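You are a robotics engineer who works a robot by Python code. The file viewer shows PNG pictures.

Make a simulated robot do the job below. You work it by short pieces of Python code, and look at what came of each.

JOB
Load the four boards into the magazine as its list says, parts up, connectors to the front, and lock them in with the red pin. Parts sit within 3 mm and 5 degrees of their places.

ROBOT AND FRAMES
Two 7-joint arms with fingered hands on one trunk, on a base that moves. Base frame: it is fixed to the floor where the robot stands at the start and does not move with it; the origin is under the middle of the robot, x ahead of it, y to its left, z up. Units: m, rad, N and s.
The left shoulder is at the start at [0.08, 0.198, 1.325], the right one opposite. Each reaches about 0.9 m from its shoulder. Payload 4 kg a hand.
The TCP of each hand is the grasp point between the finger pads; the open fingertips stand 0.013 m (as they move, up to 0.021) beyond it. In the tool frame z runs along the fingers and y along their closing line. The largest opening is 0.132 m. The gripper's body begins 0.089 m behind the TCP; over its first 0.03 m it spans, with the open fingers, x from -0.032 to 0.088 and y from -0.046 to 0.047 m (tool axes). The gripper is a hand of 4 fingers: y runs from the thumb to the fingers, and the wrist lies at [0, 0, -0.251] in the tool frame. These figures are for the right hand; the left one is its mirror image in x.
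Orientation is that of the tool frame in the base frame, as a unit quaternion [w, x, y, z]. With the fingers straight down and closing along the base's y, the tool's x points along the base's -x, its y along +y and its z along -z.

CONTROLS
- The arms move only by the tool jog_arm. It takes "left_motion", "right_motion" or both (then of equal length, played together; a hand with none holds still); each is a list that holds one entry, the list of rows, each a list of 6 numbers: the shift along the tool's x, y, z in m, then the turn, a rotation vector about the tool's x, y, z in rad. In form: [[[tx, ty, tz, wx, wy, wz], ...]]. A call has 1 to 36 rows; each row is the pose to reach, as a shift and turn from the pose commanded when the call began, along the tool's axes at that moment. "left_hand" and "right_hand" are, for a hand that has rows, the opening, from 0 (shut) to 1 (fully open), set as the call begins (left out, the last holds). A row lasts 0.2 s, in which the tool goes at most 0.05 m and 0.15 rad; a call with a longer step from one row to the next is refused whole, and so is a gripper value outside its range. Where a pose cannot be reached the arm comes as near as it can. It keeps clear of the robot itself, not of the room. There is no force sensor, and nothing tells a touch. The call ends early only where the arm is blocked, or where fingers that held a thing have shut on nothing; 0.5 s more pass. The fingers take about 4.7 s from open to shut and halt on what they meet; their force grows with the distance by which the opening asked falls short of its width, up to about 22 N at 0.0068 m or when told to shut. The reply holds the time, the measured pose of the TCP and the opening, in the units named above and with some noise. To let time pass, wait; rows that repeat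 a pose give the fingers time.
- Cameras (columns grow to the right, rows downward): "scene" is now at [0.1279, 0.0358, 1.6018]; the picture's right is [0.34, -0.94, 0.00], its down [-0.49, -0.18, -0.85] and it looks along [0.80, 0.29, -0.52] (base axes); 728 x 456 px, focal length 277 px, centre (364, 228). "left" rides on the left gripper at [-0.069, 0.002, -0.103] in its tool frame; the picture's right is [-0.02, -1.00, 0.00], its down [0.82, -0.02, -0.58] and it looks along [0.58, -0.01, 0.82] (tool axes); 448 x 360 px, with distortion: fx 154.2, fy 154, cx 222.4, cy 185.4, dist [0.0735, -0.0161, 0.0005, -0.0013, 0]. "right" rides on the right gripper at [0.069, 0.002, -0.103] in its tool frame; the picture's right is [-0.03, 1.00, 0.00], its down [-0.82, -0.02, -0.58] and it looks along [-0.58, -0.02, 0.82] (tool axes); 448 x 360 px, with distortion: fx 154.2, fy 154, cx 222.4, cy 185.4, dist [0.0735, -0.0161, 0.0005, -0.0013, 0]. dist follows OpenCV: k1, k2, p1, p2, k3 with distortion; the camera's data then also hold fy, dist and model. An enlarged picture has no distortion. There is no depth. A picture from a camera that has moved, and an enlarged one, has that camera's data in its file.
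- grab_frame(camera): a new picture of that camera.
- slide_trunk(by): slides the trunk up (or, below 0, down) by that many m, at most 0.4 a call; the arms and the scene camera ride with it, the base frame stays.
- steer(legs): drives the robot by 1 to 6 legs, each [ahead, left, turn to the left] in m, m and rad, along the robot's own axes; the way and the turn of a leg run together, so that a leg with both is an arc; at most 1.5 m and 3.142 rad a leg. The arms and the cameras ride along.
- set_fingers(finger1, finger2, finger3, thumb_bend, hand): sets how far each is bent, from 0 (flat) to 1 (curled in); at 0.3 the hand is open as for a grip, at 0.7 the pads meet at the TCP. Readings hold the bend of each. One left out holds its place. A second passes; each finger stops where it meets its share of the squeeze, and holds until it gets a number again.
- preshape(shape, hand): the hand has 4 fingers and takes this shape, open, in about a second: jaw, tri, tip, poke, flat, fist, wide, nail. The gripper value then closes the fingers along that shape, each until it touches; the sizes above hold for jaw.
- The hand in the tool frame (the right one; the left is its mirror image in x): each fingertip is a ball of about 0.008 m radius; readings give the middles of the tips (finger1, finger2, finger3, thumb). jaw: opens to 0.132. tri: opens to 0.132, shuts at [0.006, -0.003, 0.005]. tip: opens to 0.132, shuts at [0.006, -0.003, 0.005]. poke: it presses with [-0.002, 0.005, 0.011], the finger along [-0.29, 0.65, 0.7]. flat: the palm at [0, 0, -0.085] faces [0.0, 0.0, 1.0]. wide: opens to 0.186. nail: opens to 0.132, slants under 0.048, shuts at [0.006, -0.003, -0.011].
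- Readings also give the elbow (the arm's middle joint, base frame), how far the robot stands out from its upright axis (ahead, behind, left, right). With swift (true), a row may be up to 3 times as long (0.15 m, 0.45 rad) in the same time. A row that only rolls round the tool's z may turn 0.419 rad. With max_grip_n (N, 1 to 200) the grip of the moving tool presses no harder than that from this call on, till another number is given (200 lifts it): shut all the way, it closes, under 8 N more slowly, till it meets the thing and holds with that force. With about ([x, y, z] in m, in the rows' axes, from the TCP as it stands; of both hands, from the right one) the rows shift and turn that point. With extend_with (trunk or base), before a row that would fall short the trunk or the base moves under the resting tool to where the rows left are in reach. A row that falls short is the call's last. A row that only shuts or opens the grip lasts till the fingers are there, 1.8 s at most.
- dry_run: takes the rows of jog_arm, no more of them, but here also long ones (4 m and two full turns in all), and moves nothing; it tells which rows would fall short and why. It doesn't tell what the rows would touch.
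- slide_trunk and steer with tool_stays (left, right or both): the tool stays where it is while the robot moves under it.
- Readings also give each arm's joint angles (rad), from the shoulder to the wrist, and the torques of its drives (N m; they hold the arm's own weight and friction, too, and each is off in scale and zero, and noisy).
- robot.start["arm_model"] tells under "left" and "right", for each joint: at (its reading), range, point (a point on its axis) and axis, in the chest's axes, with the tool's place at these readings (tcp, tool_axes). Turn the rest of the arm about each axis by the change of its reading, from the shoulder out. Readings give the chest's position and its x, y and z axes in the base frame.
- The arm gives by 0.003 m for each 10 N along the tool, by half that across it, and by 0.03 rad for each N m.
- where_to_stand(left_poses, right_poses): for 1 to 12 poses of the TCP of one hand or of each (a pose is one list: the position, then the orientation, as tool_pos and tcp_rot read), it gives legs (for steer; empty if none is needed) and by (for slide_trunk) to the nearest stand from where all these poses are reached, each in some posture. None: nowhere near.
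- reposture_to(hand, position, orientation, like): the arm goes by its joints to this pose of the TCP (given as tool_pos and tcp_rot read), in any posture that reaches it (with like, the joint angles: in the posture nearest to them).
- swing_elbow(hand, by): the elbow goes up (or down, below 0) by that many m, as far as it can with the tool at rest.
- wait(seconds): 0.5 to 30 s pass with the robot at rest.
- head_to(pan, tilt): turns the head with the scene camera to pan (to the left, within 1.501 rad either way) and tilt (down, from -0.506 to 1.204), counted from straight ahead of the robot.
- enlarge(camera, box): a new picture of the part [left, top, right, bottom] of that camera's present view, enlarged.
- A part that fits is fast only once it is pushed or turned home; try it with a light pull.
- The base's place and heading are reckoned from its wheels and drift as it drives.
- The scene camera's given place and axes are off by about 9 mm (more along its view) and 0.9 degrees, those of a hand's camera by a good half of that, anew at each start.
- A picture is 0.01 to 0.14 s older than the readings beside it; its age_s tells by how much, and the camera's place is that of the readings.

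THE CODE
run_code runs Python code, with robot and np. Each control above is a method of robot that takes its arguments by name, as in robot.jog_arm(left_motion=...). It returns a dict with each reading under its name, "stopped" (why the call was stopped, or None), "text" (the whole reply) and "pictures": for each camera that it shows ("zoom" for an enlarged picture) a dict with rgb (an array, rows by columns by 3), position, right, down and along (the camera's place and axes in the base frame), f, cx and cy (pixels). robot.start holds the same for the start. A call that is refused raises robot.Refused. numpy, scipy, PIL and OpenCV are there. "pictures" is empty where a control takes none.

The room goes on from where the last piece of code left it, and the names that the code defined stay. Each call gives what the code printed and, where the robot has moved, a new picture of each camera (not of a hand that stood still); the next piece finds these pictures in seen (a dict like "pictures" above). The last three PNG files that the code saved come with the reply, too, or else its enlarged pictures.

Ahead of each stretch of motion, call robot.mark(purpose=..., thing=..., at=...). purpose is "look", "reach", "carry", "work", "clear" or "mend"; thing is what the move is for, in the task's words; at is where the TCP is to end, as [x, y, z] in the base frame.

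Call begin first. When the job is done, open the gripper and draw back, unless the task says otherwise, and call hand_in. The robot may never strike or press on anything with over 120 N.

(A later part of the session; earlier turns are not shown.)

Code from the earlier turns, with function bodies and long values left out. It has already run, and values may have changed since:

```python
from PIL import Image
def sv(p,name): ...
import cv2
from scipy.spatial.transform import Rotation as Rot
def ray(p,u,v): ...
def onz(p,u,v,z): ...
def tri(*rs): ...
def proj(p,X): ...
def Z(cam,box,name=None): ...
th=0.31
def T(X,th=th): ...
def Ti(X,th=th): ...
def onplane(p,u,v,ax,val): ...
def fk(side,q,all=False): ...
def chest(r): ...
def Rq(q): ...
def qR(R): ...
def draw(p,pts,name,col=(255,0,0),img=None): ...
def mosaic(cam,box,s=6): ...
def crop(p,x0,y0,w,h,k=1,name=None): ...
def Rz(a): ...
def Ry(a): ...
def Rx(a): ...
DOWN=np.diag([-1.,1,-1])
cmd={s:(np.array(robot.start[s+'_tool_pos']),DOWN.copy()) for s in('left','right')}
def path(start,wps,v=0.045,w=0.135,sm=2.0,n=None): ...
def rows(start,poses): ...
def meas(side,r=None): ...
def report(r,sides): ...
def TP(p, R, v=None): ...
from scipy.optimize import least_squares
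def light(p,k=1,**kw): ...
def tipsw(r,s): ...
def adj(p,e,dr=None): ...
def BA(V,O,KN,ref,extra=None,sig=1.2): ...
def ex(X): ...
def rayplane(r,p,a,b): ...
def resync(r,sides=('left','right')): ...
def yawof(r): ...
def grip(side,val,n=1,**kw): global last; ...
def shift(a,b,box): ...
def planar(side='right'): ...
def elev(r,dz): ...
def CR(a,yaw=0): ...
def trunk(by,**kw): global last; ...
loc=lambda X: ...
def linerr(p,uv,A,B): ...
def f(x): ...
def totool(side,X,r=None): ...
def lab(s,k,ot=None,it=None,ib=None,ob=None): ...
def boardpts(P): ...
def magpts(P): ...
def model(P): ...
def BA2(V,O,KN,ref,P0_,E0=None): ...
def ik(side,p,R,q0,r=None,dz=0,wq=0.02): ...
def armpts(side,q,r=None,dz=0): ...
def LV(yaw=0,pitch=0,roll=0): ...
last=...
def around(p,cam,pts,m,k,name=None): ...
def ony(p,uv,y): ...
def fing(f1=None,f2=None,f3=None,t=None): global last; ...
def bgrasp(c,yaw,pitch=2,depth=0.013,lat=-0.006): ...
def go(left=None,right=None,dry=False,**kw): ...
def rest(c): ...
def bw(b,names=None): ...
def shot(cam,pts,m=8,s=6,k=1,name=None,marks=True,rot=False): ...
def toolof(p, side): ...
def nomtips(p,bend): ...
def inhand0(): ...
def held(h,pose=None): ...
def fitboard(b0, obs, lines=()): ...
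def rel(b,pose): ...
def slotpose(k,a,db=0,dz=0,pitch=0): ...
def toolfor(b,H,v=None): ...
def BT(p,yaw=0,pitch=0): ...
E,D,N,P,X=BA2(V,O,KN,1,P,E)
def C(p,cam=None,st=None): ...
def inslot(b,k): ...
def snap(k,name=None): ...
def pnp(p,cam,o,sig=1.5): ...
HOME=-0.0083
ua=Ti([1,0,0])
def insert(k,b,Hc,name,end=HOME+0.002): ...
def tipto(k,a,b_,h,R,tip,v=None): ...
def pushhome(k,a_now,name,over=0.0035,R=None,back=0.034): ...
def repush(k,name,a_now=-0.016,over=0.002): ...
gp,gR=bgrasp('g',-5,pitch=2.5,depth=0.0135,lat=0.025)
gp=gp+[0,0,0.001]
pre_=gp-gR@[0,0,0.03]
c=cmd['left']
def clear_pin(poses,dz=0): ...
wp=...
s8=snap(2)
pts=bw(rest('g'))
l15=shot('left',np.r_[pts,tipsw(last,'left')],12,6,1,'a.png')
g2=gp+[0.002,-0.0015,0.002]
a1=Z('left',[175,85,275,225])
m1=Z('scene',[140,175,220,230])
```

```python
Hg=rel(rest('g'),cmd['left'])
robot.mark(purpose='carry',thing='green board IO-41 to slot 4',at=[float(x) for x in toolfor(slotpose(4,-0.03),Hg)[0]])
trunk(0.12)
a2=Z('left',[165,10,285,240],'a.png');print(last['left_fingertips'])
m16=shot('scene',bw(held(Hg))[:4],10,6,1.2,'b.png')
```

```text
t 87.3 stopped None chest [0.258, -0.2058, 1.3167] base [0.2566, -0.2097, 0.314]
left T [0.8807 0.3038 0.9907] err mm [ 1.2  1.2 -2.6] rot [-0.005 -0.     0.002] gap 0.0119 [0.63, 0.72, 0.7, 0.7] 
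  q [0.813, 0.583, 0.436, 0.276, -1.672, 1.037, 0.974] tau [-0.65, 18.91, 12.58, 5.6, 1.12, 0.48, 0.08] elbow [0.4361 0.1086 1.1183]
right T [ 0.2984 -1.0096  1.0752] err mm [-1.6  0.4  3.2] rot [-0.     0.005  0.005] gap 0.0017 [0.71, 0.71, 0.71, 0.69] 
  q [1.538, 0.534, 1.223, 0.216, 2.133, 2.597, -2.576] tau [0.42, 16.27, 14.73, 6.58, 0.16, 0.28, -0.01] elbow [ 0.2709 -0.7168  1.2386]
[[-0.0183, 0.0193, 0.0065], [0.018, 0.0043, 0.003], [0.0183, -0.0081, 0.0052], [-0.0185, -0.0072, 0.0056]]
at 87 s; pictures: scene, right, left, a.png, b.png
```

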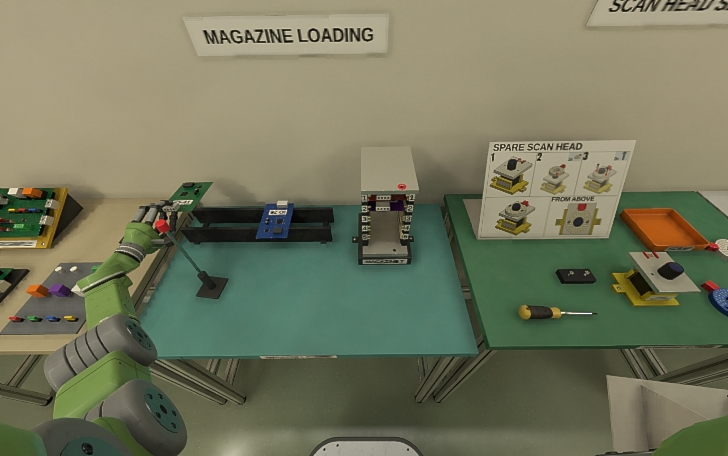

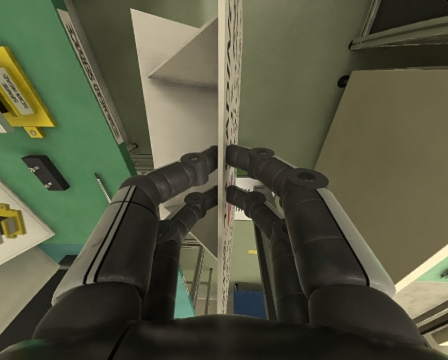

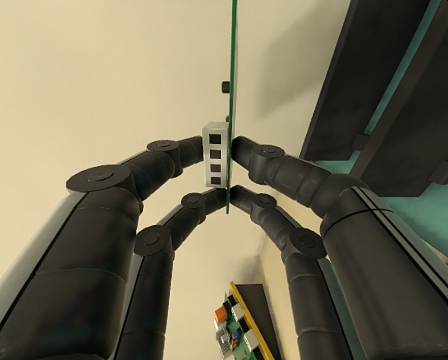

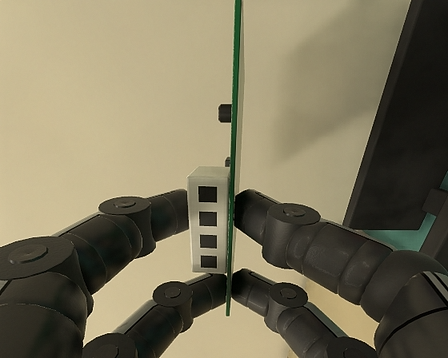

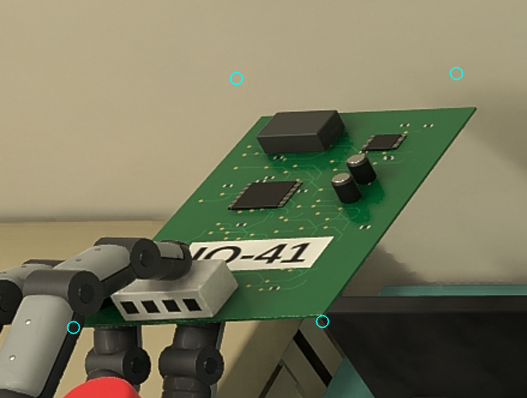

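```python
b=fitboard(held(Hg),[(a2,'left',dict(FL=(226,315),c4=(193,271),c1=(225,272),c3=(187,176),c2=(229,178)),1.5),(m16,'scene',dict(BL=(262,116),BR=(478,107),FR=(323,316)),1.0)])
Hg=rel(b,toolof(a2,'left'))
wp=[TP([0.875,0.312,1.12],LV(-4,0)),TP([0.865,0.305,1.19],LV(-5,-4)),TP([0.85,0.06,1.19],LV(-14,-6)),TP([0.85,0.04,1.02],LV(-14,-8)),TP([0.84,-0.06,0.97],LV(-3,-12),0.033),TP([0.79,-0.14,0.96],LV(12,-8),0.033),toolfor(BT([0.665,-0.235,0.95],14),Hg),toolfor(slotpose(4,-0.186,0.025),Hg),toolfor(slotpose(4,-0.175),Hg,0.02)]
ps=path(cmd['left'],wp,0.043,0.1,2.5)
print([o[0] for o in clear_pin(ps)])
def magclear(ps,H):
    out=[];s=slotpose(1,0)
    for p in ps:
        c=(bw(held(H,p))[:4]-s[0])@s[1];pts=np.r_[np.linspace(c[1],c[3],9),np.linspace(c[2],c[3],9)]
        out.append(round(1e3*min(np.hypot(max(0,-x[0]),max(0,abs(x[1])-0.07)) for x in pts)))
    return out
print(magclear(ps,Hg))
r=go(left=wp,dry=True,v=0.043,w=0.1,sm=2.5)
```

```text
res [-0.6 -0.2 -0.8  0.6  1.   1.3 -0.1  0.1  0.3 -0.4  0.9 -0.4 -0.9  0.3  0.6 -0.4 -1.8  0.9  0.1]
board T [0.873  0.2763 0.9913] ypr deg [ 1.85  7.75 -0.9 ] corners [array([0.8713, 0.3263, 0.9905]), array([0.8747, 0.2263, 0.9921]), array([1.0297, 0.3314, 0.9689]), array([1.0332, 0.2315, 0.9705])]
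[13, 15, 17, 23, 44, 59, 62, 47, 42, 45, 60, 60, 50, 43, 48, 61, 86, 120, 155, 192, 231, 270, 299, 317, 338, 364, 394, 423, 442, 450, 453]
[491, 493, 496, 497, 494, 477, 445, 400, 355, 310, 266, 234, 218, 213, 208, 198, 183, 162, 143, 118, 93, 72, 57, 47, 35, 11, 19, 22, 20, 17, 15]
31 every row is in reach
left fingertips at the last pose, as now bent (base frame): [[0.753, -0.103, 0.961], [0.742, -0.068, 0.948], [0.746, -0.067, 0.935], [0.754, -0.103, 0.935]]
at 87 s; pictures: scene
```

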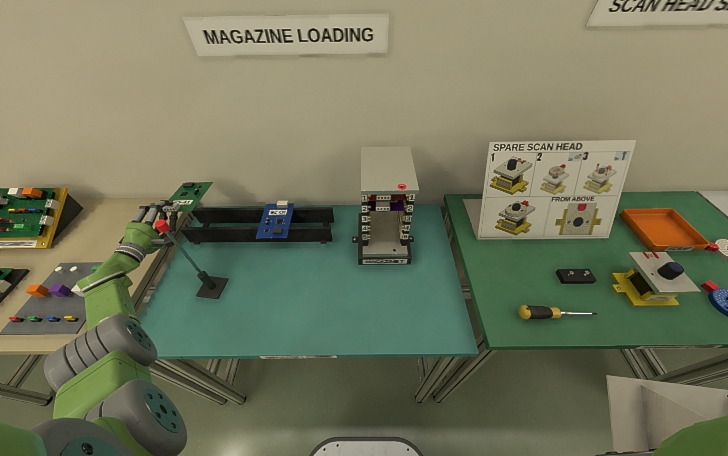

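```python
wp=[TP([0.875,0.316,1.12],LV(-4,0)),TP([0.865,0.305,1.19],LV(-5,-4)),TP([0.85,0.06,1.19],LV(-14,-6)),TP([0.85,0.04,1.02],LV(-14,-8)),TP([0.84,-0.05,0.97],LV(-3,-12),0.033),TP([0.785,-0.125,0.96],LV(14,-8),0.033),toolfor(BT([0.66,-0.205,0.95],18),Hg),toolfor(slotpose(4,-0.188,0.025),Hg),toolfor(slotpose(4,-0.175),Hg,0.02)]
ps=path(cmd['left'],wp,0.043,0.1,2.5);mc=magclear(ps,Hg);print(mc)
r=go(left=wp,dry=True,v=0.043,w=0.1,sm=2.5)
def lookslot(k,H):
    pts=np.r_[bw(held(H))[[0,2,3,4,5,6,7]],[X[n] for n in('R3ot','R5ob','L2ot','L5ob',f'R{k}b',f'R{k}c')]]
    return shot('left',pts,10,6,1,'a.png'),shot('scene',np.r_[bw(held(H))[:4],[X['L1ot'],X['R1ot']]],8,6,1.8,'b.png')
if 'every row is in reach' in r['text'] and min(mc)>=14:
    go(left=wp,v=0.043,w=0.1,sm=2.5);print(last['left_fingertips'])
    l17,m17=lookslot(4,Hg)
```

```text
[491, 494, 498, 500, 496, 476, 441, 395, 349, 303, 259, 230, 216, 211, 206, 195, 178, 159, 139, 115, 95, 81, 73, 70, 57, 28, 23, 24, 21, 17, 15]
31 every row is in reach
left fingertips at the last pose, as now bent (base frame): [[0.753, -0.103, 0.961], [0.742, -0.068, 0.948], [0.746, -0.067, 0.935], [0.754, -0.103, 0.935]]
t 94.1 stopped None chest [0.2577, -0.2084, 1.318] base [0.2566, -0.2097, 0.314]
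["left joints allow a turn about the tool's z of: [1.745, -4.538]"]
left T [ 0.6826 -0.31    0.942 ] err mm [ 0.7  0.2 -0.2] rot [-0.003 -0.002  0.005] gap 0.0119 [0.63, 0.72, 0.7, 0.7] 
  q [-0.901, -0.571, 0.831, 1.079, 0.97, 1.035, -1.484] tau [-1.04, 5.41, 9.48, 5.51, -0.96, 0.03, 0.01] elbow [ 0.25   -0.063   1.0232]
[[-0.0183, 0.0193, 0.0065], [0.018, 0.0043, 0.003], [0.0183, -0.0081, 0.0052], [-0.0185, -0.0072, 0.0056]]
at 94 s; pictures: scene, left, a.png, b.png
```

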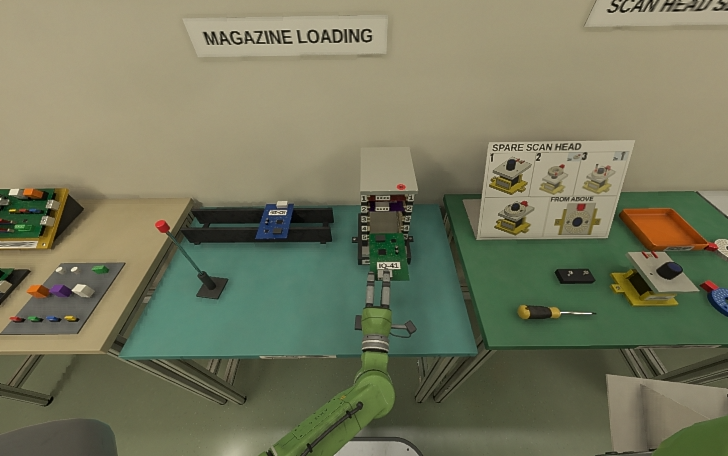

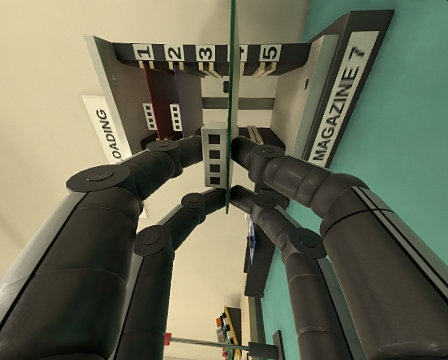

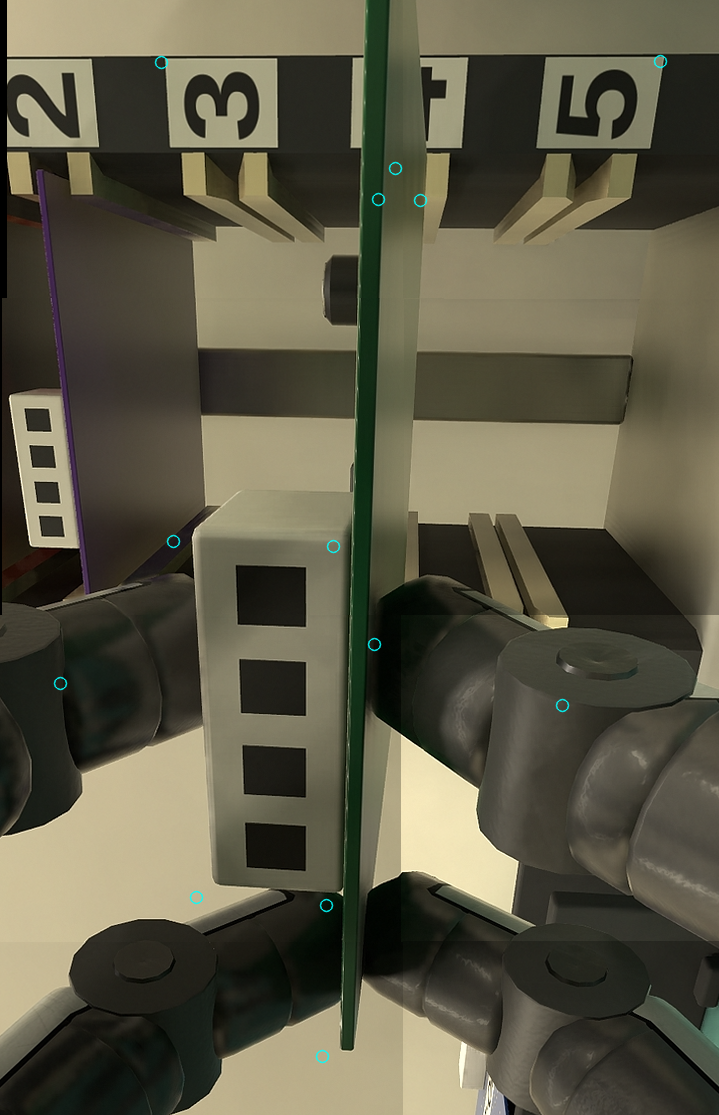

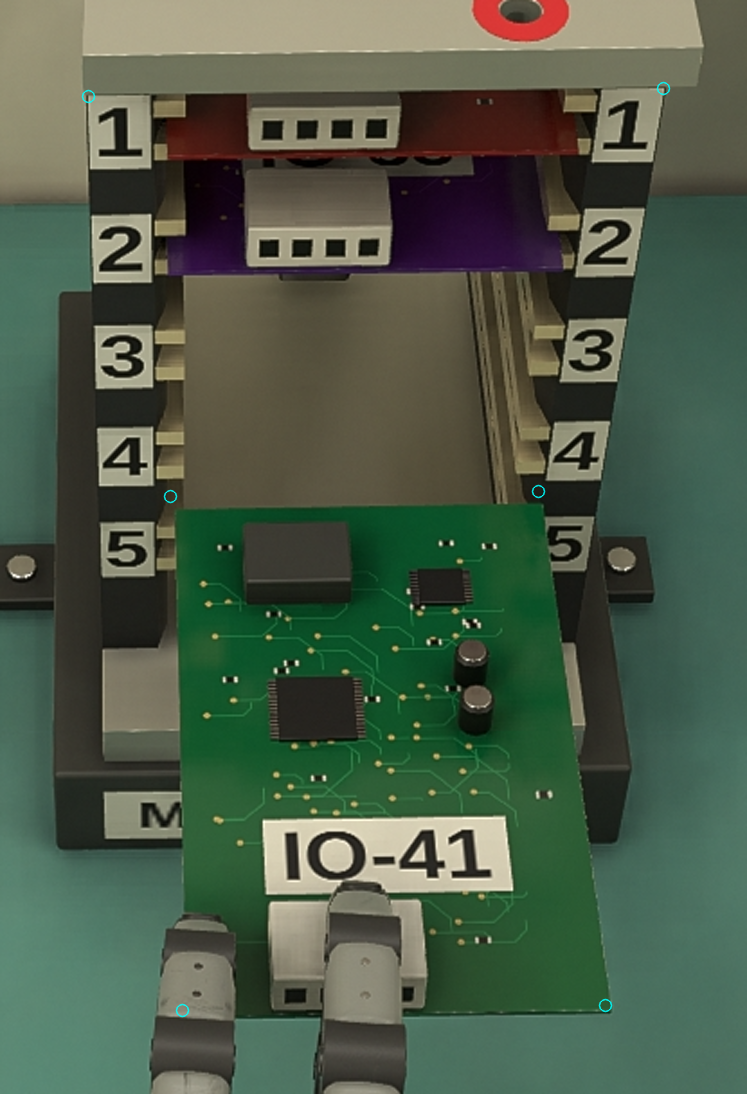

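```python
def fitboard(b0,obs,lines=()):
    cs=[(C(p,c),o,s) for p,c,o,s in obs]
    def mk(x): return b0[0]+x[:3],Rot.from_rotvec(x[3:6]).as_matrix()@b0[1]
    def f(x):
        b=mk(x);out=[]
        for i,(p,o,s) in enumerate(cs):
            out.append(((proj(p,bw(b,list(o))+(x[6:9] if i else 0))-np.array(list(o.values())))/s).ravel())
        out.append([linerr(cs[0][0],uv,*bw(b,[a,c]))*cs[0][0]['f']/1.5 for a,c,uv in lines])
        return np.r_[np.concatenate(out),x[6:9]/0.001]
    s=least_squares(f,np.zeros(9),x_scale=0.01);b=mk(s.x)
    print('res',s.fun.round(1));print('board T',T(b[0]),'ypr deg',Rot.from_matrix(Rz(-th)@b[1]).as_euler('ZYX',degrees=True).round(2))
    return b
pnp(l17,'left',{**lab('R',2,None,None,(98,148),(93,59)),**lab('R',3,(166,59),(170,148),(278,148),(277,58)),**lab('R',4,(352,58),(351,148),(462,148),(467,58)),**lab('R',5,(545,57),(537,148),(651,148),(663,57)),**dict(stopL=(626,424),stopR=(634,355),R3a=(184,195),R3b=(205,195),R3c=(246,195),R3d=(267,195),R5a=(546,196),R5d=(632,197))})
pnp(m17,'scene',{**lab('L',1,None,None,(151,167),(91,168)),**lab('L',2,(93,215),(152,214),(153,282),(95,283)),**lab('L',3,(96,326),(153,325),(154,387),(98,388)),**lab('L',4,(99,428),(154,427),(155,484),(100,485)),**lab('L',5,(101,523),(155,522),(156,576),(102,577)),**lab('R',1,None,None,(591,163),(654,162)),**lab('R',2,(647,209),(585,210),(577,277),(638,276)),**lab('R',3,(631,319),(572,320),(565,382),(622,381)),**lab('R',4,(616,421),(560,422),(553,479),(608,478))} if False else {**lab('L',1,None,None,(151,167),(91,168)),**lab('L',2,(93,215),(152,214),(153,282),(95,283)),**lab('L',3,(96,326),(153,325),(154,387),(98,388)),**lab('L',4,(99,428),(154,427),(155,484),(100,485)),**lab('L',5,(101,523),(155,522),(156,576),(102,577)),**lab('R',1,None,None,(591,163),(654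,162)),**dict(roofFL=(82,56),roofFR=(704,47))})
b=fitboard(held(Hg),[(l17,'left',dict(FL=(341,1049),FLu=(353,1050)),1.5),(m17,'scene',dict(BL=(176,510),BR=(542,504),FR=(610,1010)),1.5)],[('BRu','BLu',(424,220)),('BRu','BLu',(416,380)),('BRu','BLu',(406,570)),('FL','FR',(367,0)),('FLu','FRu',(390,0)),('FRu','BRu',(416,0))])
inslot(b,4);Hc=rel(b,cmd['left'])
print('tips in board',[b[1].T@(t-b[0]) for t in tipsw(last,'left')])
```

```text
pnp [-0.6  0.7 -0.3 -0.6 -2.4  0.7] rms 0.63
pnp [ 0.5 -0.1 -0.3 -0.3 -1.1 -0.3] rms 0.45
res [-0.6 -0.   0.7  0.  -0.3 -0.4  0.1 -0.   0.1  0.3  0.3  0.  -0.1  0.4 -0.3 -0.  -0.  -0.1 -0.3]
board T [ 0.6732 -0.338   0.9416] ypr deg [ 0.74  1.16 -0.21]
corners vs slot mm (in,left,up) FL,FR,BL,BR [[-175.9, 49.1, -1.3], [-175.9, -50.9, -0.9], [-15.9, 49.1, -4.5], [-15.9, -50.9, -4.1]] ypr [-0.01  1.16 -0.21]
tips in board [array([0.0126, 0.0088, 0.0202]), array([0.0136, 0.0455, 0.0058]), array([ 0.0172,  0.0458, -0.0062]), array([ 0.0147,  0.0091, -0.0063])]
at 94 s; pictures: none, as the robot has not moved
```

```python
def insert2(k,Hc,name,end):
    wp=[toolfor(slotpose(k,-0.171),Hc,0.003),toolfor(slotpose(k,-0.14),Hc,0.007),toolfor(slotpose(k,end),Hc,0.018)]
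    r=go(left=wp,dry=True)
    if 'every row is in reach' in r['text']:
        robot.mark(purpose='carry',thing=f'{name} into slot {k}',at=[float(x) for x in wp[-1][0]])
        go(left=wp);print(last['left_fingertips']);return snap(k,'a.png')
s9=insert2(4,Hc,'green board IO-41',-0.031)
if np.linalg.norm(meas('left')[0]-cmd['left'][0])<0.004:
    fing(.56,.645,.645,.645);snap(4,'b.png')
```

```text
15 every row is in reach
left fingertips at the last pose, as now bent (base frame): [[0.889, -0.056, 0.963], [0.879, -0.022, 0.95], [0.883, -0.02, 0.937], [0.891, -0.056, 0.937]]
t 97.8 stopped None chest [0.2583, -0.209, 1.3186] base [0.2566, -0.2097, 0.314]
["left joints allow a turn about the tool's z of: [1.92, -4.363]"]
left T [ 0.8265 -0.3063  0.9439] err mm [-0.1  1.1  0.4] rot [-0.004  0.006  0.004] gap 0.0117 [0.63, 0.72, 0.7, 0.7] 
  q [-0.595, -0.136, 0.656, 0.813, 0.831, 0.723, -1.194] tau [-0.78, 11.67, 12.01, 6.75, -0.87, 0.35, 0.04] elbow [ 0.3359 -0.1284  1.0222]
[[-0.0183, 0.0193, 0.0065], [0.018, 0.0043, 0.003], [0.0183, -0.0081, 0.0052], [-0.0185, -0.0072, 0.0056]]
t 98.9 stopped None chest [0.2581, -0.2091, 1.3186] base [0.2566, -0.2097, 0.314]
left T [ 0.8269 -0.3068  0.9444] err mm [0.3 0.6 0.9] rot [-0.001  0.003  0.003] gap 0.0331 [0.56, 0.64, 0.64, 0.64] 
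  q [-0.595, -0.134, 0.656, 0.815, 0.829, 0.723, -1.192] tau [-0.85, 10.28, 10.49, 5.66, -0.58, 0.28, 0.02] elbow [ 0.3379 -0.1286  1.0209]
  tips [[-0.0177, 0.0295, 0.0049], [0.0176, 0.0179, 0.005], [0.018, -0.0185, 0.005], [-0.0191, -0.0183, 0.0053]]
at 99 s; pictures: scene, left, a.png, b.png
```

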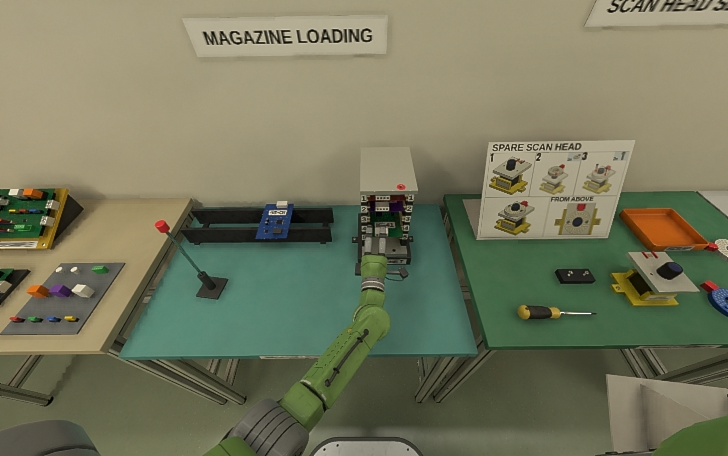

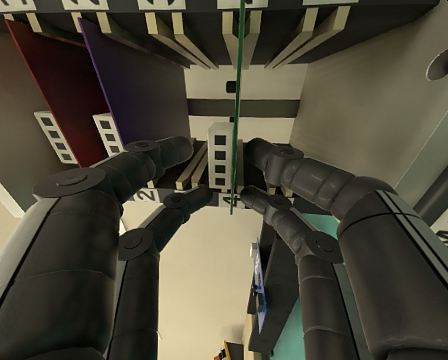

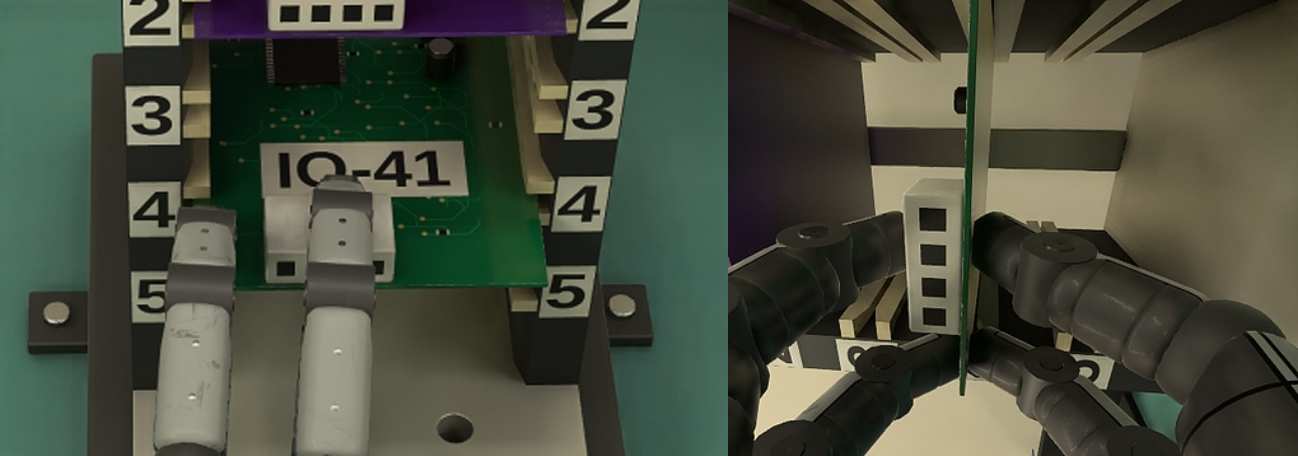

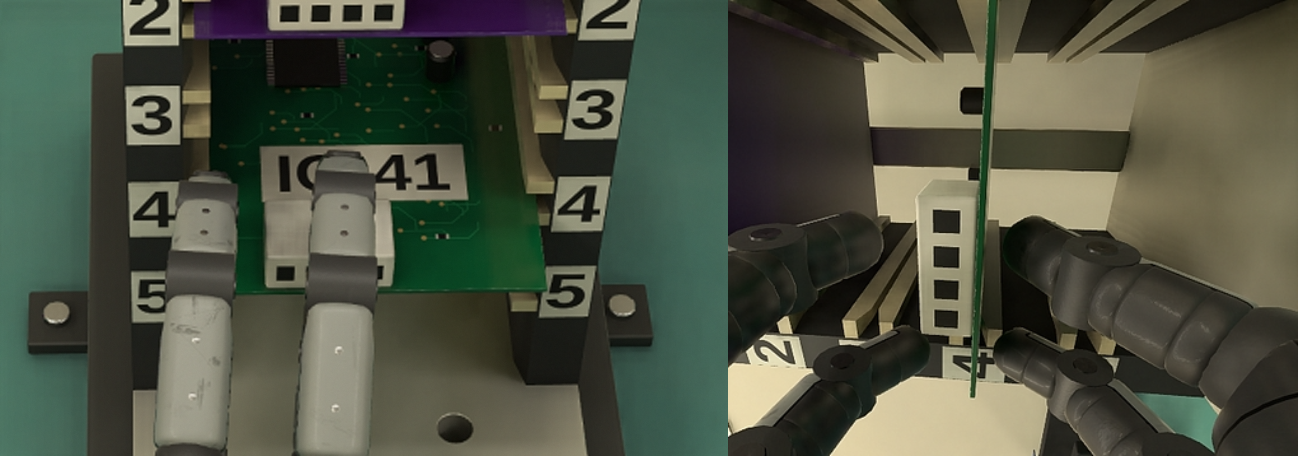

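```python
def pushhome(k,a_now,name,tip,b_,over=0.001,R=None,back=0.03,h=0.0065,**kw):
    c=cmd['left'];R=c[1] if R is None else R;ua=slotpose(k,0)[1][:,0]
    wp=[(c[0]-back*ua,c[1],0.014),tipto(k,a_now-0.016,b_,h,R,tip,0.016),tipto(k,HOME-0.0065+over,b_,h,R,tip,0.008)]
    r=go(left=wp,dry=True,sm=1.5)
    if 'every row is in reach' in r['text']:
        robot.mark(purpose='work',thing=f'press the {name} home in slot {k}',at=[float(x) for x in wp[-1][0]])
        go(left=wp,sm=1.5,**kw);print(last['left_fingertips']);return snap(k,'a.png')
s10=pushhome(4,-0.031,'green board',[0.018,0.018,0.005],0.02)
```

```text
10 every row is in reach
left fingertips at the last pose, as now bent (base frame): [[0.899, -0.08, 0.961], [0.892, -0.044, 0.95], [0.895, -0.042, 0.914], [0.904, -0.078, 0.913]]
t 101.3 stopped None chest [0.2582, -0.2096, 1.3191] base [0.2564, -0.2098, 0.314]
["left joints allow a turn about the tool's z of: [1.92, -4.189]"]
left T [ 0.8276 -0.3313  0.9306] err mm [-3.2  1.   0.4] rot [-0.001 -0.001  0.008] gap 0.0332 [0.56, 0.65, 0.64, 0.64] 
  q [-0.642, -0.024, 0.576, 0.724, 0.784, 0.812, -1.178] tau [0.94, 13.44, 11.48, 5.7, -0.2, 0.52, 0.05] elbow [ 0.3511 -0.1465  1.0273]
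[[-0.018, 0.0314, 0.0055], [0.0185, 0.0174, 0.0041], [0.018, -0.0185, 0.005], [-0.0183, -0.0175, 0.0054]]
at 101 s; pictures: scene, left, a.png
```

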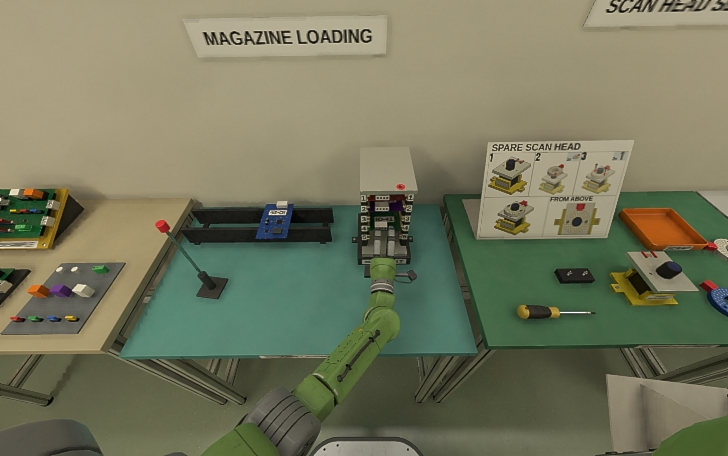

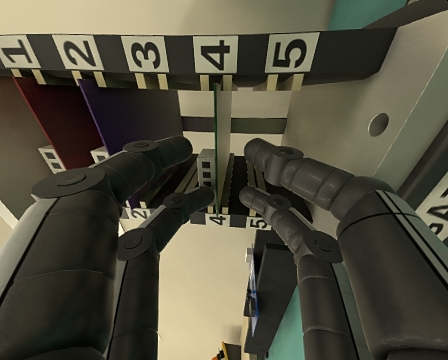

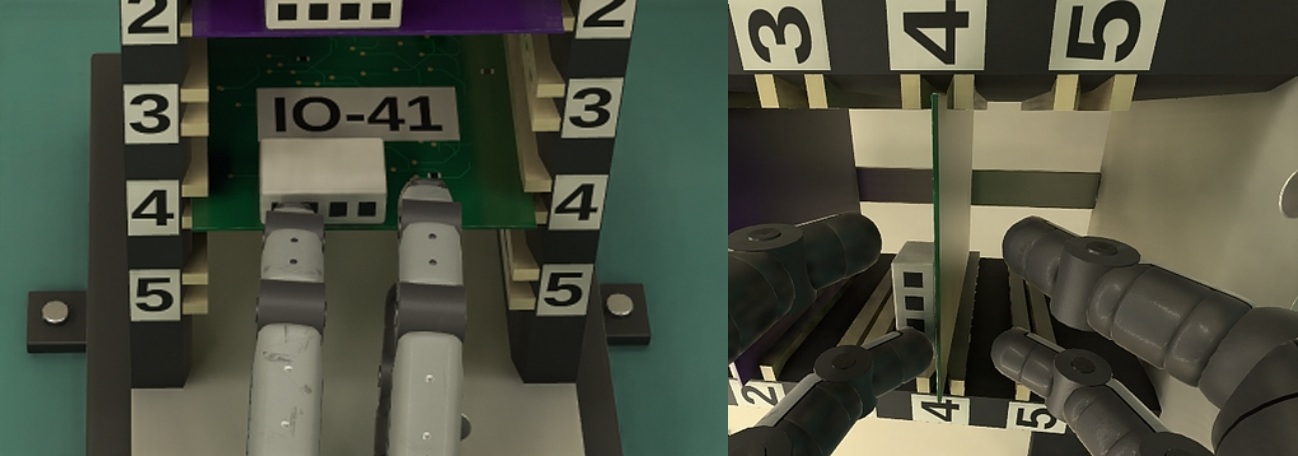

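```python
rp=[Ti([u_,v_,0.8693]) for u_ in(0.908,0.921,0.998,1.011) for v_ in(-0.06,-0.165)]
m18=shot('scene',np.r_[rp,bw(rest('b'))[:4]],8,6,2,'a.png')
c=cmd['left']
wl=[(c[0]-0.05*ua,c[1],0.03),TP([0.76,-0.24,0.96],LV(5,35,-25)),TP([0.80,-0.08,0.97],Ry(np.radians(-20))@Rz(np.radians(-15))@DOWN),TP([0.848,0.03,0.95],DOWN)]
wr=[(cmd['right'][0]-0.06*ua,cmd['right'][1])]
for o in clear_pin(path(cmd['left'],wl)): print(o)
r=go(left=wl,right=wr,dry=True)
print(robot.where_to_stand(left_poses=[list(map(float,Ti([0.954,0.03,0.8735])))+qR(Rz(th)@DOWN)])['text'])
```

```text
(428, [-0.6, -0.0, 0.6, 0.7, 0.8, 0.8, -1.2], np.float64(0.0))
(435, [-0.7, -0.1, 0.6, 0.8, 0.8, 0.8, -1.2], np.float64(0.0))
(441, [-0.7, -0.2, 0.7, 0.8, 1.0, 0.8, -1.3], np.float64(0.0))
(440, [-0.7, -0.3, 0.9, 0.9, 1.2, 0.8, -1.5], np.float64(0.0))
(431, [-0.7, -0.4, 1.0, 0.9, 1.4, 0.8, -1.6], np.float64(0.0))
(422, [-0.7, -0.5, 1.2, 0.9, 1.6, 0.9, -1.8], np.float64(0.0))
(411, [-0.7, -0.6, 1.3, 0.9, 1.8, 0.9, -1.9], np.float64(0.0))
(396, [-0.6, -0.7, 1.4, 0.9, 2.0, 1.0, -2.0], np.float64(0.0))
(379, [-0.6, -0.7, 1.5, 0.9, 2.2, 1.1, -2.2], np.float64(0.0))
(358, [-0.5, -0.7, 1.5, 0.9, 2.3, 1.2, -2.2], np.float64(0.0))
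(335, [-0.4, -0.7, 1.6, 0.8, 2.3, 1.3, -2.3], np.float64(0.0))
(312, [-0.4, -0.6, 1.6, 0.8, 2.4, 1.3, -2.3], np.float64(0.0))
(290, [-0.3, -0.5, 1.6, 0.7, 2.5, 1.4, -2.3], np.float64(0.0))
(267, [-0.2, -0.4, 1.6, 0.7, 2.5, 1.5, -2.4], np.float64(0.0))
(245, [-0.1, -0.3, 1.6, 0.6, 2.5, 1.6, -2.4], np.float64(0.0))
(223, [-0.1, -0.2, 1.6, 0.5, 2.6, 1.7, -2.4], np.float64(0.0))
(199, [0.0, -0.0, 1.5, 0.4, 2.6, 1.8, -2.4], np.float64(0.0))
(173, [0.1, 0.2, 1.3, 0.3, 2.5, 1.9, -2.4], np.float64(0.0))
(149, [0.1, 0.5, 1.1, 0.2, 2.5, 1.9, -2.4], np.float64(0.0))
(135, [0.2, 0.7, 0.8, 0.1, 2.5, 1.9, -2.4], np.float64(0.0))
(131, [0.2, 0.8, 0.7, 0.1, 2.5, 1.9, -2.4], np.float64(0.0))
21 every row is in reach
left fingertips at the last pose, as now bent (base frame): [[0.806, 0.323, 0.944], [0.776, 0.299, 0.945], [0.787, 0.266, 0.944], [0.821, 0.277, 0.944]]
right fingertips at the last pose, as now bent (base frame): [[0.534, -0.91, 1.069], [0.523, -0.876, 1.069], [0.535, -0.872, 1.069], [0.546, -0.906, 1.071]]
legs: [[0.225, 0.075, 0.0]]
by: 0.0
at 101 s; pictures: scene, a.png
```

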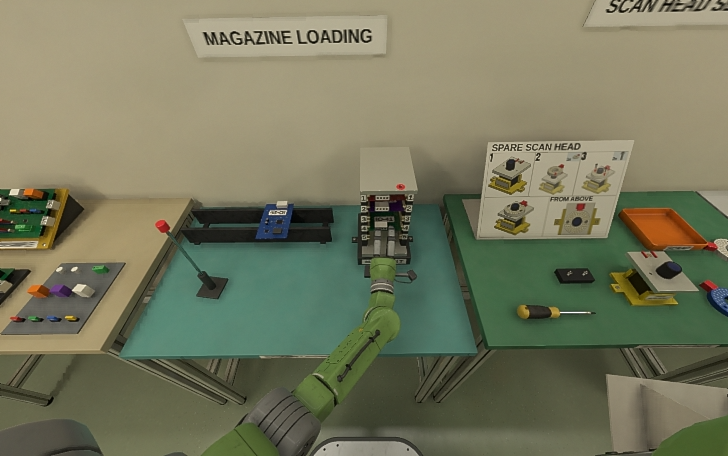

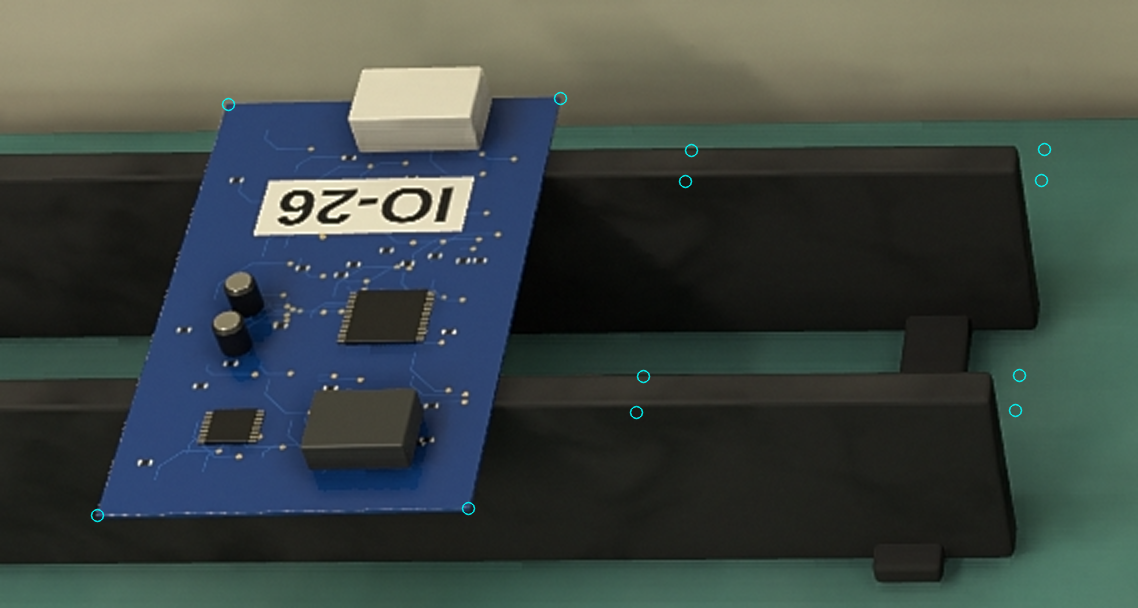

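```python
def steer(legs,**kw):
    global last
    b0=np.array(last['robot x, y, heading']);r=robot.steer(legs=[[float(x) for x in l] for l in legs],**kw);last=r;b1=np.array(r['robot x, y, heading'])
    dR=Rz(b1[2]-b0[2])
    for s in cmd:
        if kw.get('tool_stays') not in(s,'both'): cmd[s]=(dR@(cmd[s][0]-[b0[0],b0[1],0])+[b1[0],b1[1],0],dR@cmd[s][1])
    report(r,cmd);return r
bc=np.array([P['b_u'],P['b_v'],0])+Rz(P['b_y'])@[0.082,0,0];print(bc)
wl[-1]=TP([bc[0]-0.11,bc[1]-0.03,0.935],Rz(P['b_y'])@DOWN)
wr=[(cmd['right'][0]-0.07*ua,cmd['right'][1])]
r=go(left=wl,right=wr,dry=True)
if r['text'].startswith('every row is in reach'):
    robot.mark(purpose='reach',thing='blue board IO-26',at=[float(x) for x in Ti([bc[0],bc[1],0.8735])])
    go(left=wl[:1],sm=1)
    go(left=wl[1:],right=wr,left_hand=0.9)
    if not last['stopped']:
        steer([[0.11,0.03,0]])
        l19=shot('left',np.r_[bw(rest('b'))[:4],tipsw(last,'left')],12,3,1,'a.png');m19=shot('scene',np.r_[bw(rest('b'))[:4],tipsw(last,'left'),[X['roofFR'],X['flFR'],X['flFL'],X['roofFL']]],10,6,1,'b.png')
```

```text
[0.9532 0.0307 0.    ]
21 every row is in reach
left fingertips at the last pose, as now bent (base frame): [[0.81, 0.294, 0.929], [0.78, 0.269, 0.93], [0.792, 0.236, 0.929], [0.826, 0.248, 0.929]]
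right fingertips at the last pose, as now bent (base frame): [[0.525, -0.913, 1.069], [0.514, -0.879, 1.069], [0.525, -0.875, 1.069], [0.536, -0.909, 1.071]]
t 102.4 stopped None chest [0.2587, -0.2095, 1.3183] base [0.2566, -0.2097, 0.314]
["left joints allow a turn about the tool's z of: [1.92, -4.363]"]
left T [ 0.7828 -0.3312  0.9323] err mm [2.  1.  2.1] rot [-0.001  0.003  0.003] gap 0.0332 [0.56, 0.64, 0.64, 0.64] 
  q [-0.719, -0.199, 0.674, 0.826, 0.857, 0.866, -1.279] tau [-0.64, 9.93, 9.99, 5.11, -0.78, 0.26, 0.09] elbow [ 0.3165 -0.1236  1.0234]
t 107.5 stopped None chest [0.2594, -0.2084, 1.3172] base [0.2566, -0.2097, 0.314]
["left joints allow a turn about the tool's z of: [0.698, -5.411]", "right joints allow a turn about the tool's z of: [5.934, -0.349]"]
left T [0.8446 0.0001 0.9337] err mm [ 1.3 -0.7 -1.3] rot [ 0.001  0.004 -0.   ] gap 0.1179 [0.34, 0.34, 0.35, 0.34] 
  q [0.131, 0.731, 0.764, 0.098, 2.512, 1.943, -2.316] tau [-0.79, 20.66, 11.91, 5.29, 0.13, -0.19, 0.05] elbow [ 0.5418 -0.0366  1.2139]
right T [ 0.2262 -1.0112  1.0726] err mm [-3.8 -1.2  0.6] rot [-0.001  0.002  0.005] gap 0.0018 [0.71, 0.71, 0.71, 0.69] 
  q [1.669, 0.553, 1.23, 0.176, 2.154, 2.573, -2.688] tau [0.72, 16.01, 14.33, 6.77, 0.22, 0.18, 0.05] elbow [ 0.2398 -0.7151  1.2458]
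t 109.4 stopped None chest [0.3565, -0.1438, 1.3161] base [0.3461, -0.1468, 0.311]
left T [0.9573 0.0328 0.9329] err mm [ 8.8  1.5 -2.1] rot [0.001 0.004 0.003] gap 0.1179 [0.34, 0.34, 0.35, 0.34] 
  q [0.131, 0.73, 0.77, 0.098, 2.512, 1.943, -2.318] tau [-1.11, 20.04, 12.07, 5.12, -0.03, -0.05, -0.01] elbow [ 0.6488 -0.0089  1.2146]
right T [ 0.3393 -0.9801  1.0741] err mm [ 7.1 -2.6  2.1] rot [-0.     0.005  0.007] gap 0.0018 [0.71, 0.71, 0.71, 0.69] 
  q [1.669, 0.553, 1.229, 0.175, 2.154, 2.573, -2.688] tau [0.98, 16.39, 14.64, 6.79, 0.3, 0.1, -0.04] elbow [ 0.3479 -0.6842  1.2464]
at 109 s; pictures: scene, right, left, a.png, b.png
```

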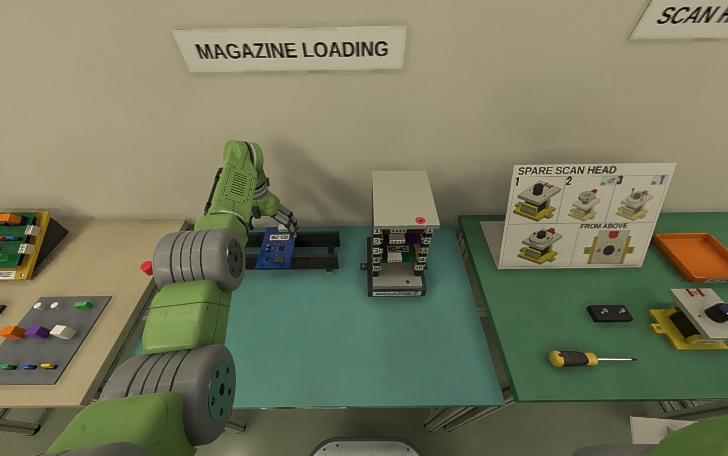

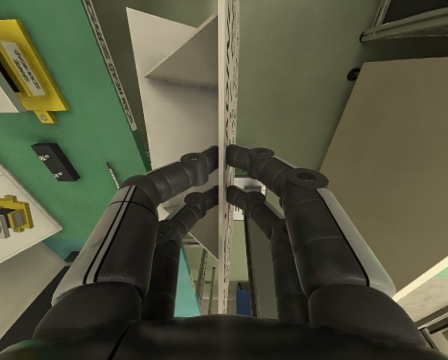

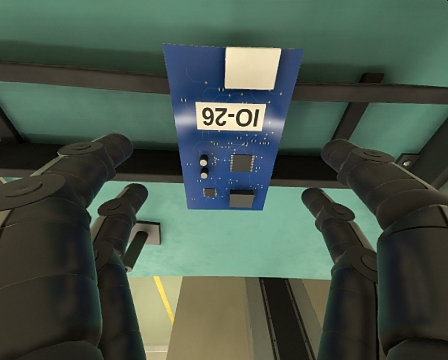

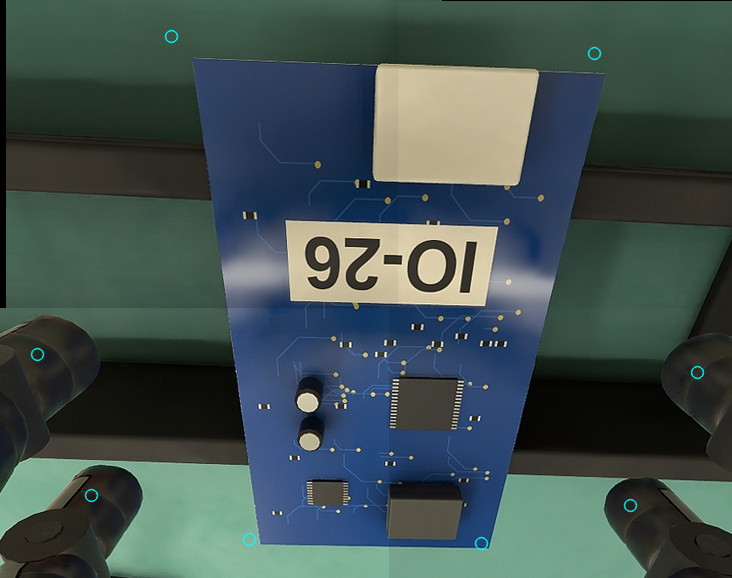

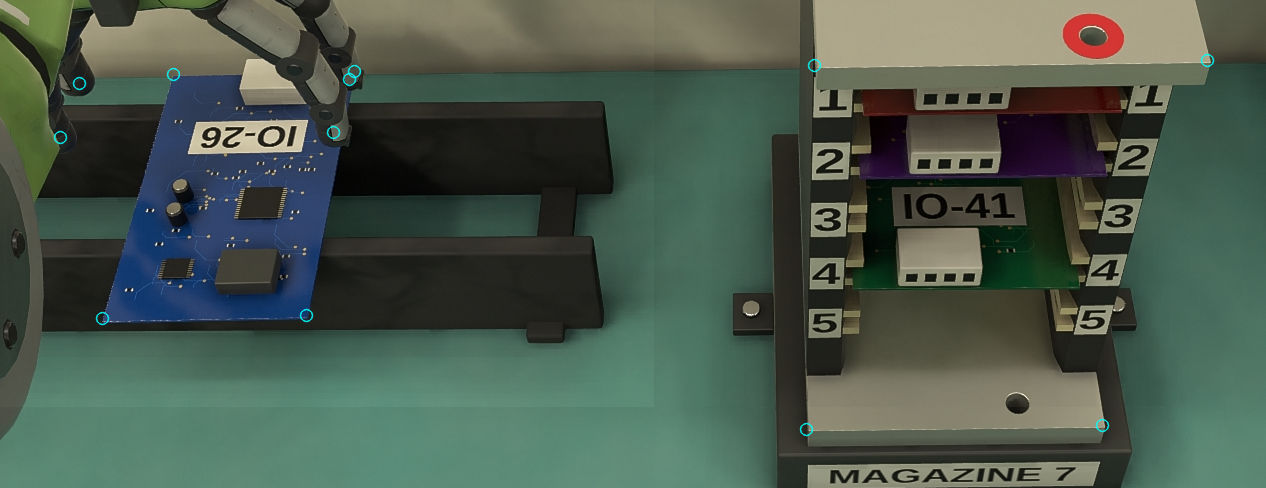

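```python
print(T(toolof(l19,'left')[0]),l19['sd'])
b=fitboard(rest('b'),[(l19,'left',dict(BL=(193,59),BR=(605,74),FL=(260,544),FR=(489,548)),1.0)])
q,R=toolof(l19,'left');print('centre in tool',(b[0]+b[1]@[0.08,0,0]-q)@R, Rot.from_matrix(R.T@b[1]@DOWN).as_rotvec(degrees=True))
l20=shot('left',np.r_[bw(rest('b'))[:4],tipsw(last,'left')],12,5,1,'a.png');print(T(toolof(l20,'left')[0]),l20['sd'])
m20=shot('scene',np.r_[bw(rest('b'))[:4],tipsw(last,'left')],10,6,2.5,'b.png')
```

```text
[0.9575 0.0296 0.9329] [0. 0. 0.]
res [-0.1 -0.1 -0.1  0.1  0.3 -0.  -0.1  0.1  0.   0.   0. ]
board T [0.8677 0.0248 0.8703] ypr deg [ 1.19  0.16 -0.16]
centre in tool [ 0.0098 -0.0029  0.0628] [ 0.1084  0.0697 -0.0594]
[0.9575 0.0296 0.9329] [0. 0. 0.]
at 109 s; pictures: a.png, b.png
```

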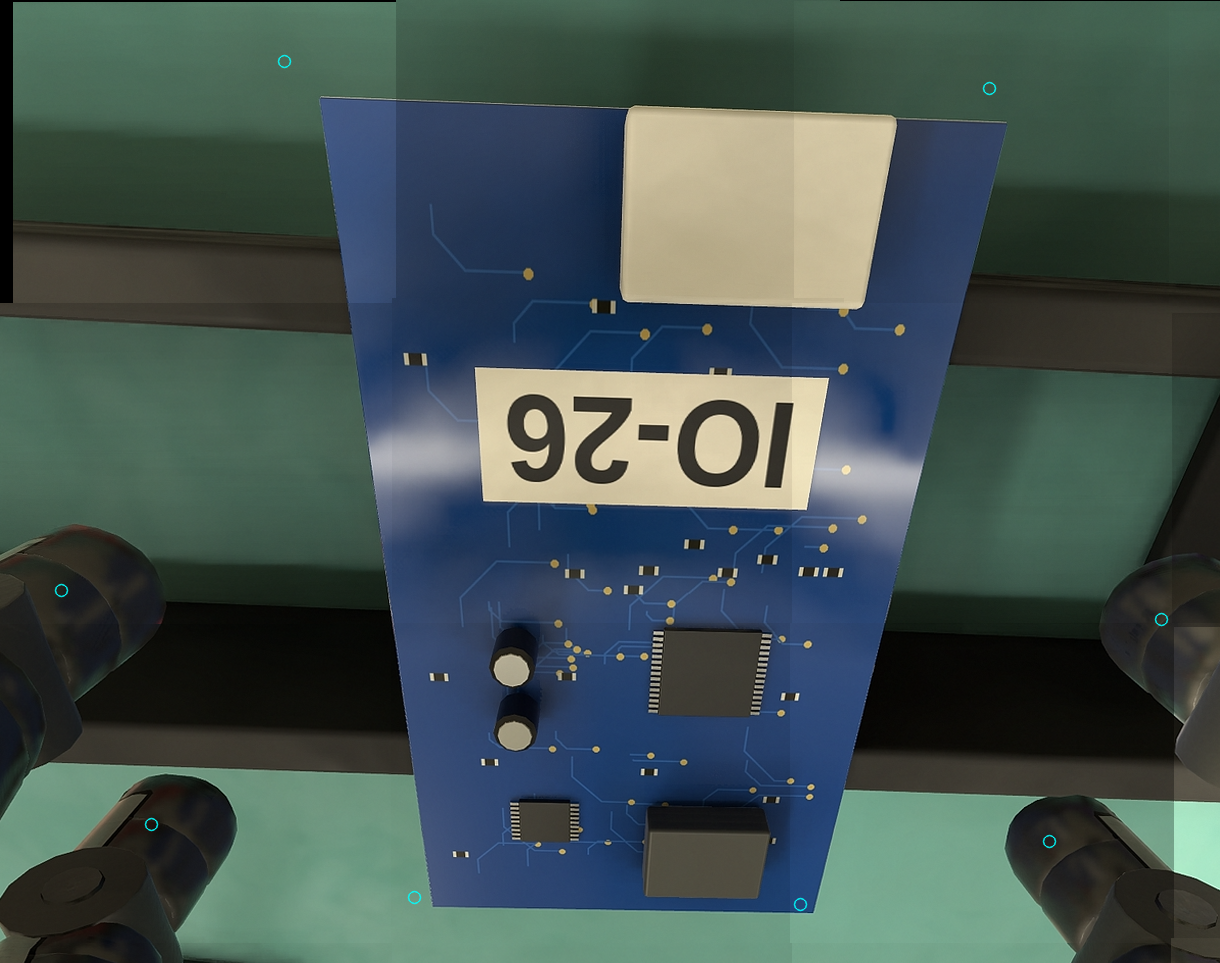

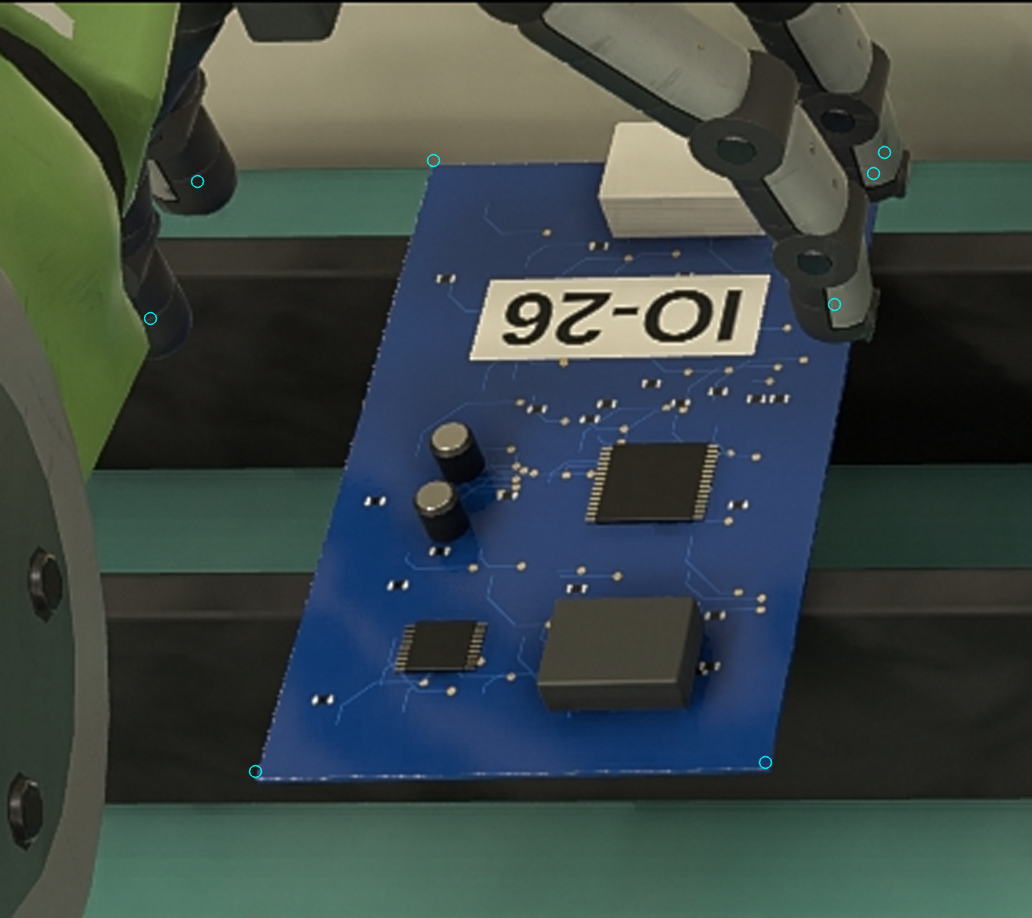

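```python
cmd['left']=(Ti([0.957,0.0320,0.935]),Rz(0.003)@cmd['left'][1]);cmd['right']=(Ti([0.3425,-0.979,1.072]),Rz(0.003)@cmd['right'][1])
c=cmd['left'];gb=(c[0]+c[1]@[0.0073,-0.0025,0.060],c[1])
wp=[(c[0]+c[1]@[0.0073,-0.0025,0.03],c[1]),gb]
r=go(left=wp,dry=True,v=0.015)
if r['text'].startswith('every row'):
    go(left=wp,v=0.015)
    a1=Z('left',[80,0,380,240]);
    grip('left',0.0)
    a2=Z('left',[80,0,380,240]);Image.fromarray(np.hstack([a1['rgb'],a2['rgb']])).resize((1792,716)).save('a.png')
    Z('scene',[225,195,335,280],'b.png')
```

```text
7 every row is in reach
left fingertips at the last pose, as now bent (base frame): [[0.889, 0.387, 0.869], [0.855, 0.375, 0.869], [0.899, 0.247, 0.869], [0.934, 0.258, 0.869]]
t 111.2 stopped None chest [0.3549, -0.1447, 1.3126] base [0.3458, -0.1469, 0.311]
["left joints allow a turn about the tool's z of: [0.698, -5.411]"]
left T [0.9487 0.028  0.8755] err mm [-1.1 -1.3  0.5] rot [ 0.002  0.002 -0.   ] gap 0.1179 [0.34, 0.34, 0.35, 0.34] 
  q [0.127, 0.688, 0.651, 0.176, 2.567, 1.831, -2.26] tau [-0.79, 19.96, 11.63, 5.17, 0.16, -0.18, 0.07] elbow [ 0.6461 -0.0107  1.1791]
t 113.1 stopped None chest [0.3548, -0.1449, 1.3126] base [0.3458, -0.1469, 0.311]
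["left joints allow a turn about the tool's z of: [0.698, -5.411]"]
left T [0.9488 0.0278 0.8755] err mm [-0.9 -1.6  0.5] rot [ 0.  0. -0.] gap 0.0796 [0.49, 0.48, 0.44, 0.45] 
  q [0.129, 0.686, 0.653, 0.178, 2.569, 1.829, -2.26] tau [-0.38, 18.9, 11.99, 5.12, -0.04, -0.21, 0.01] elbow [ 0.6457 -0.0095  1.1817]
  tips [[-0.018, 0.0431, 0.0042], [0.0182, 0.0448, 0.0052], [0.0181, -0.0506, 0.0057], [-0.0176, -0.0526, 0.006]]
at 113 s; pictures: scene, left, a.png, b.png
```

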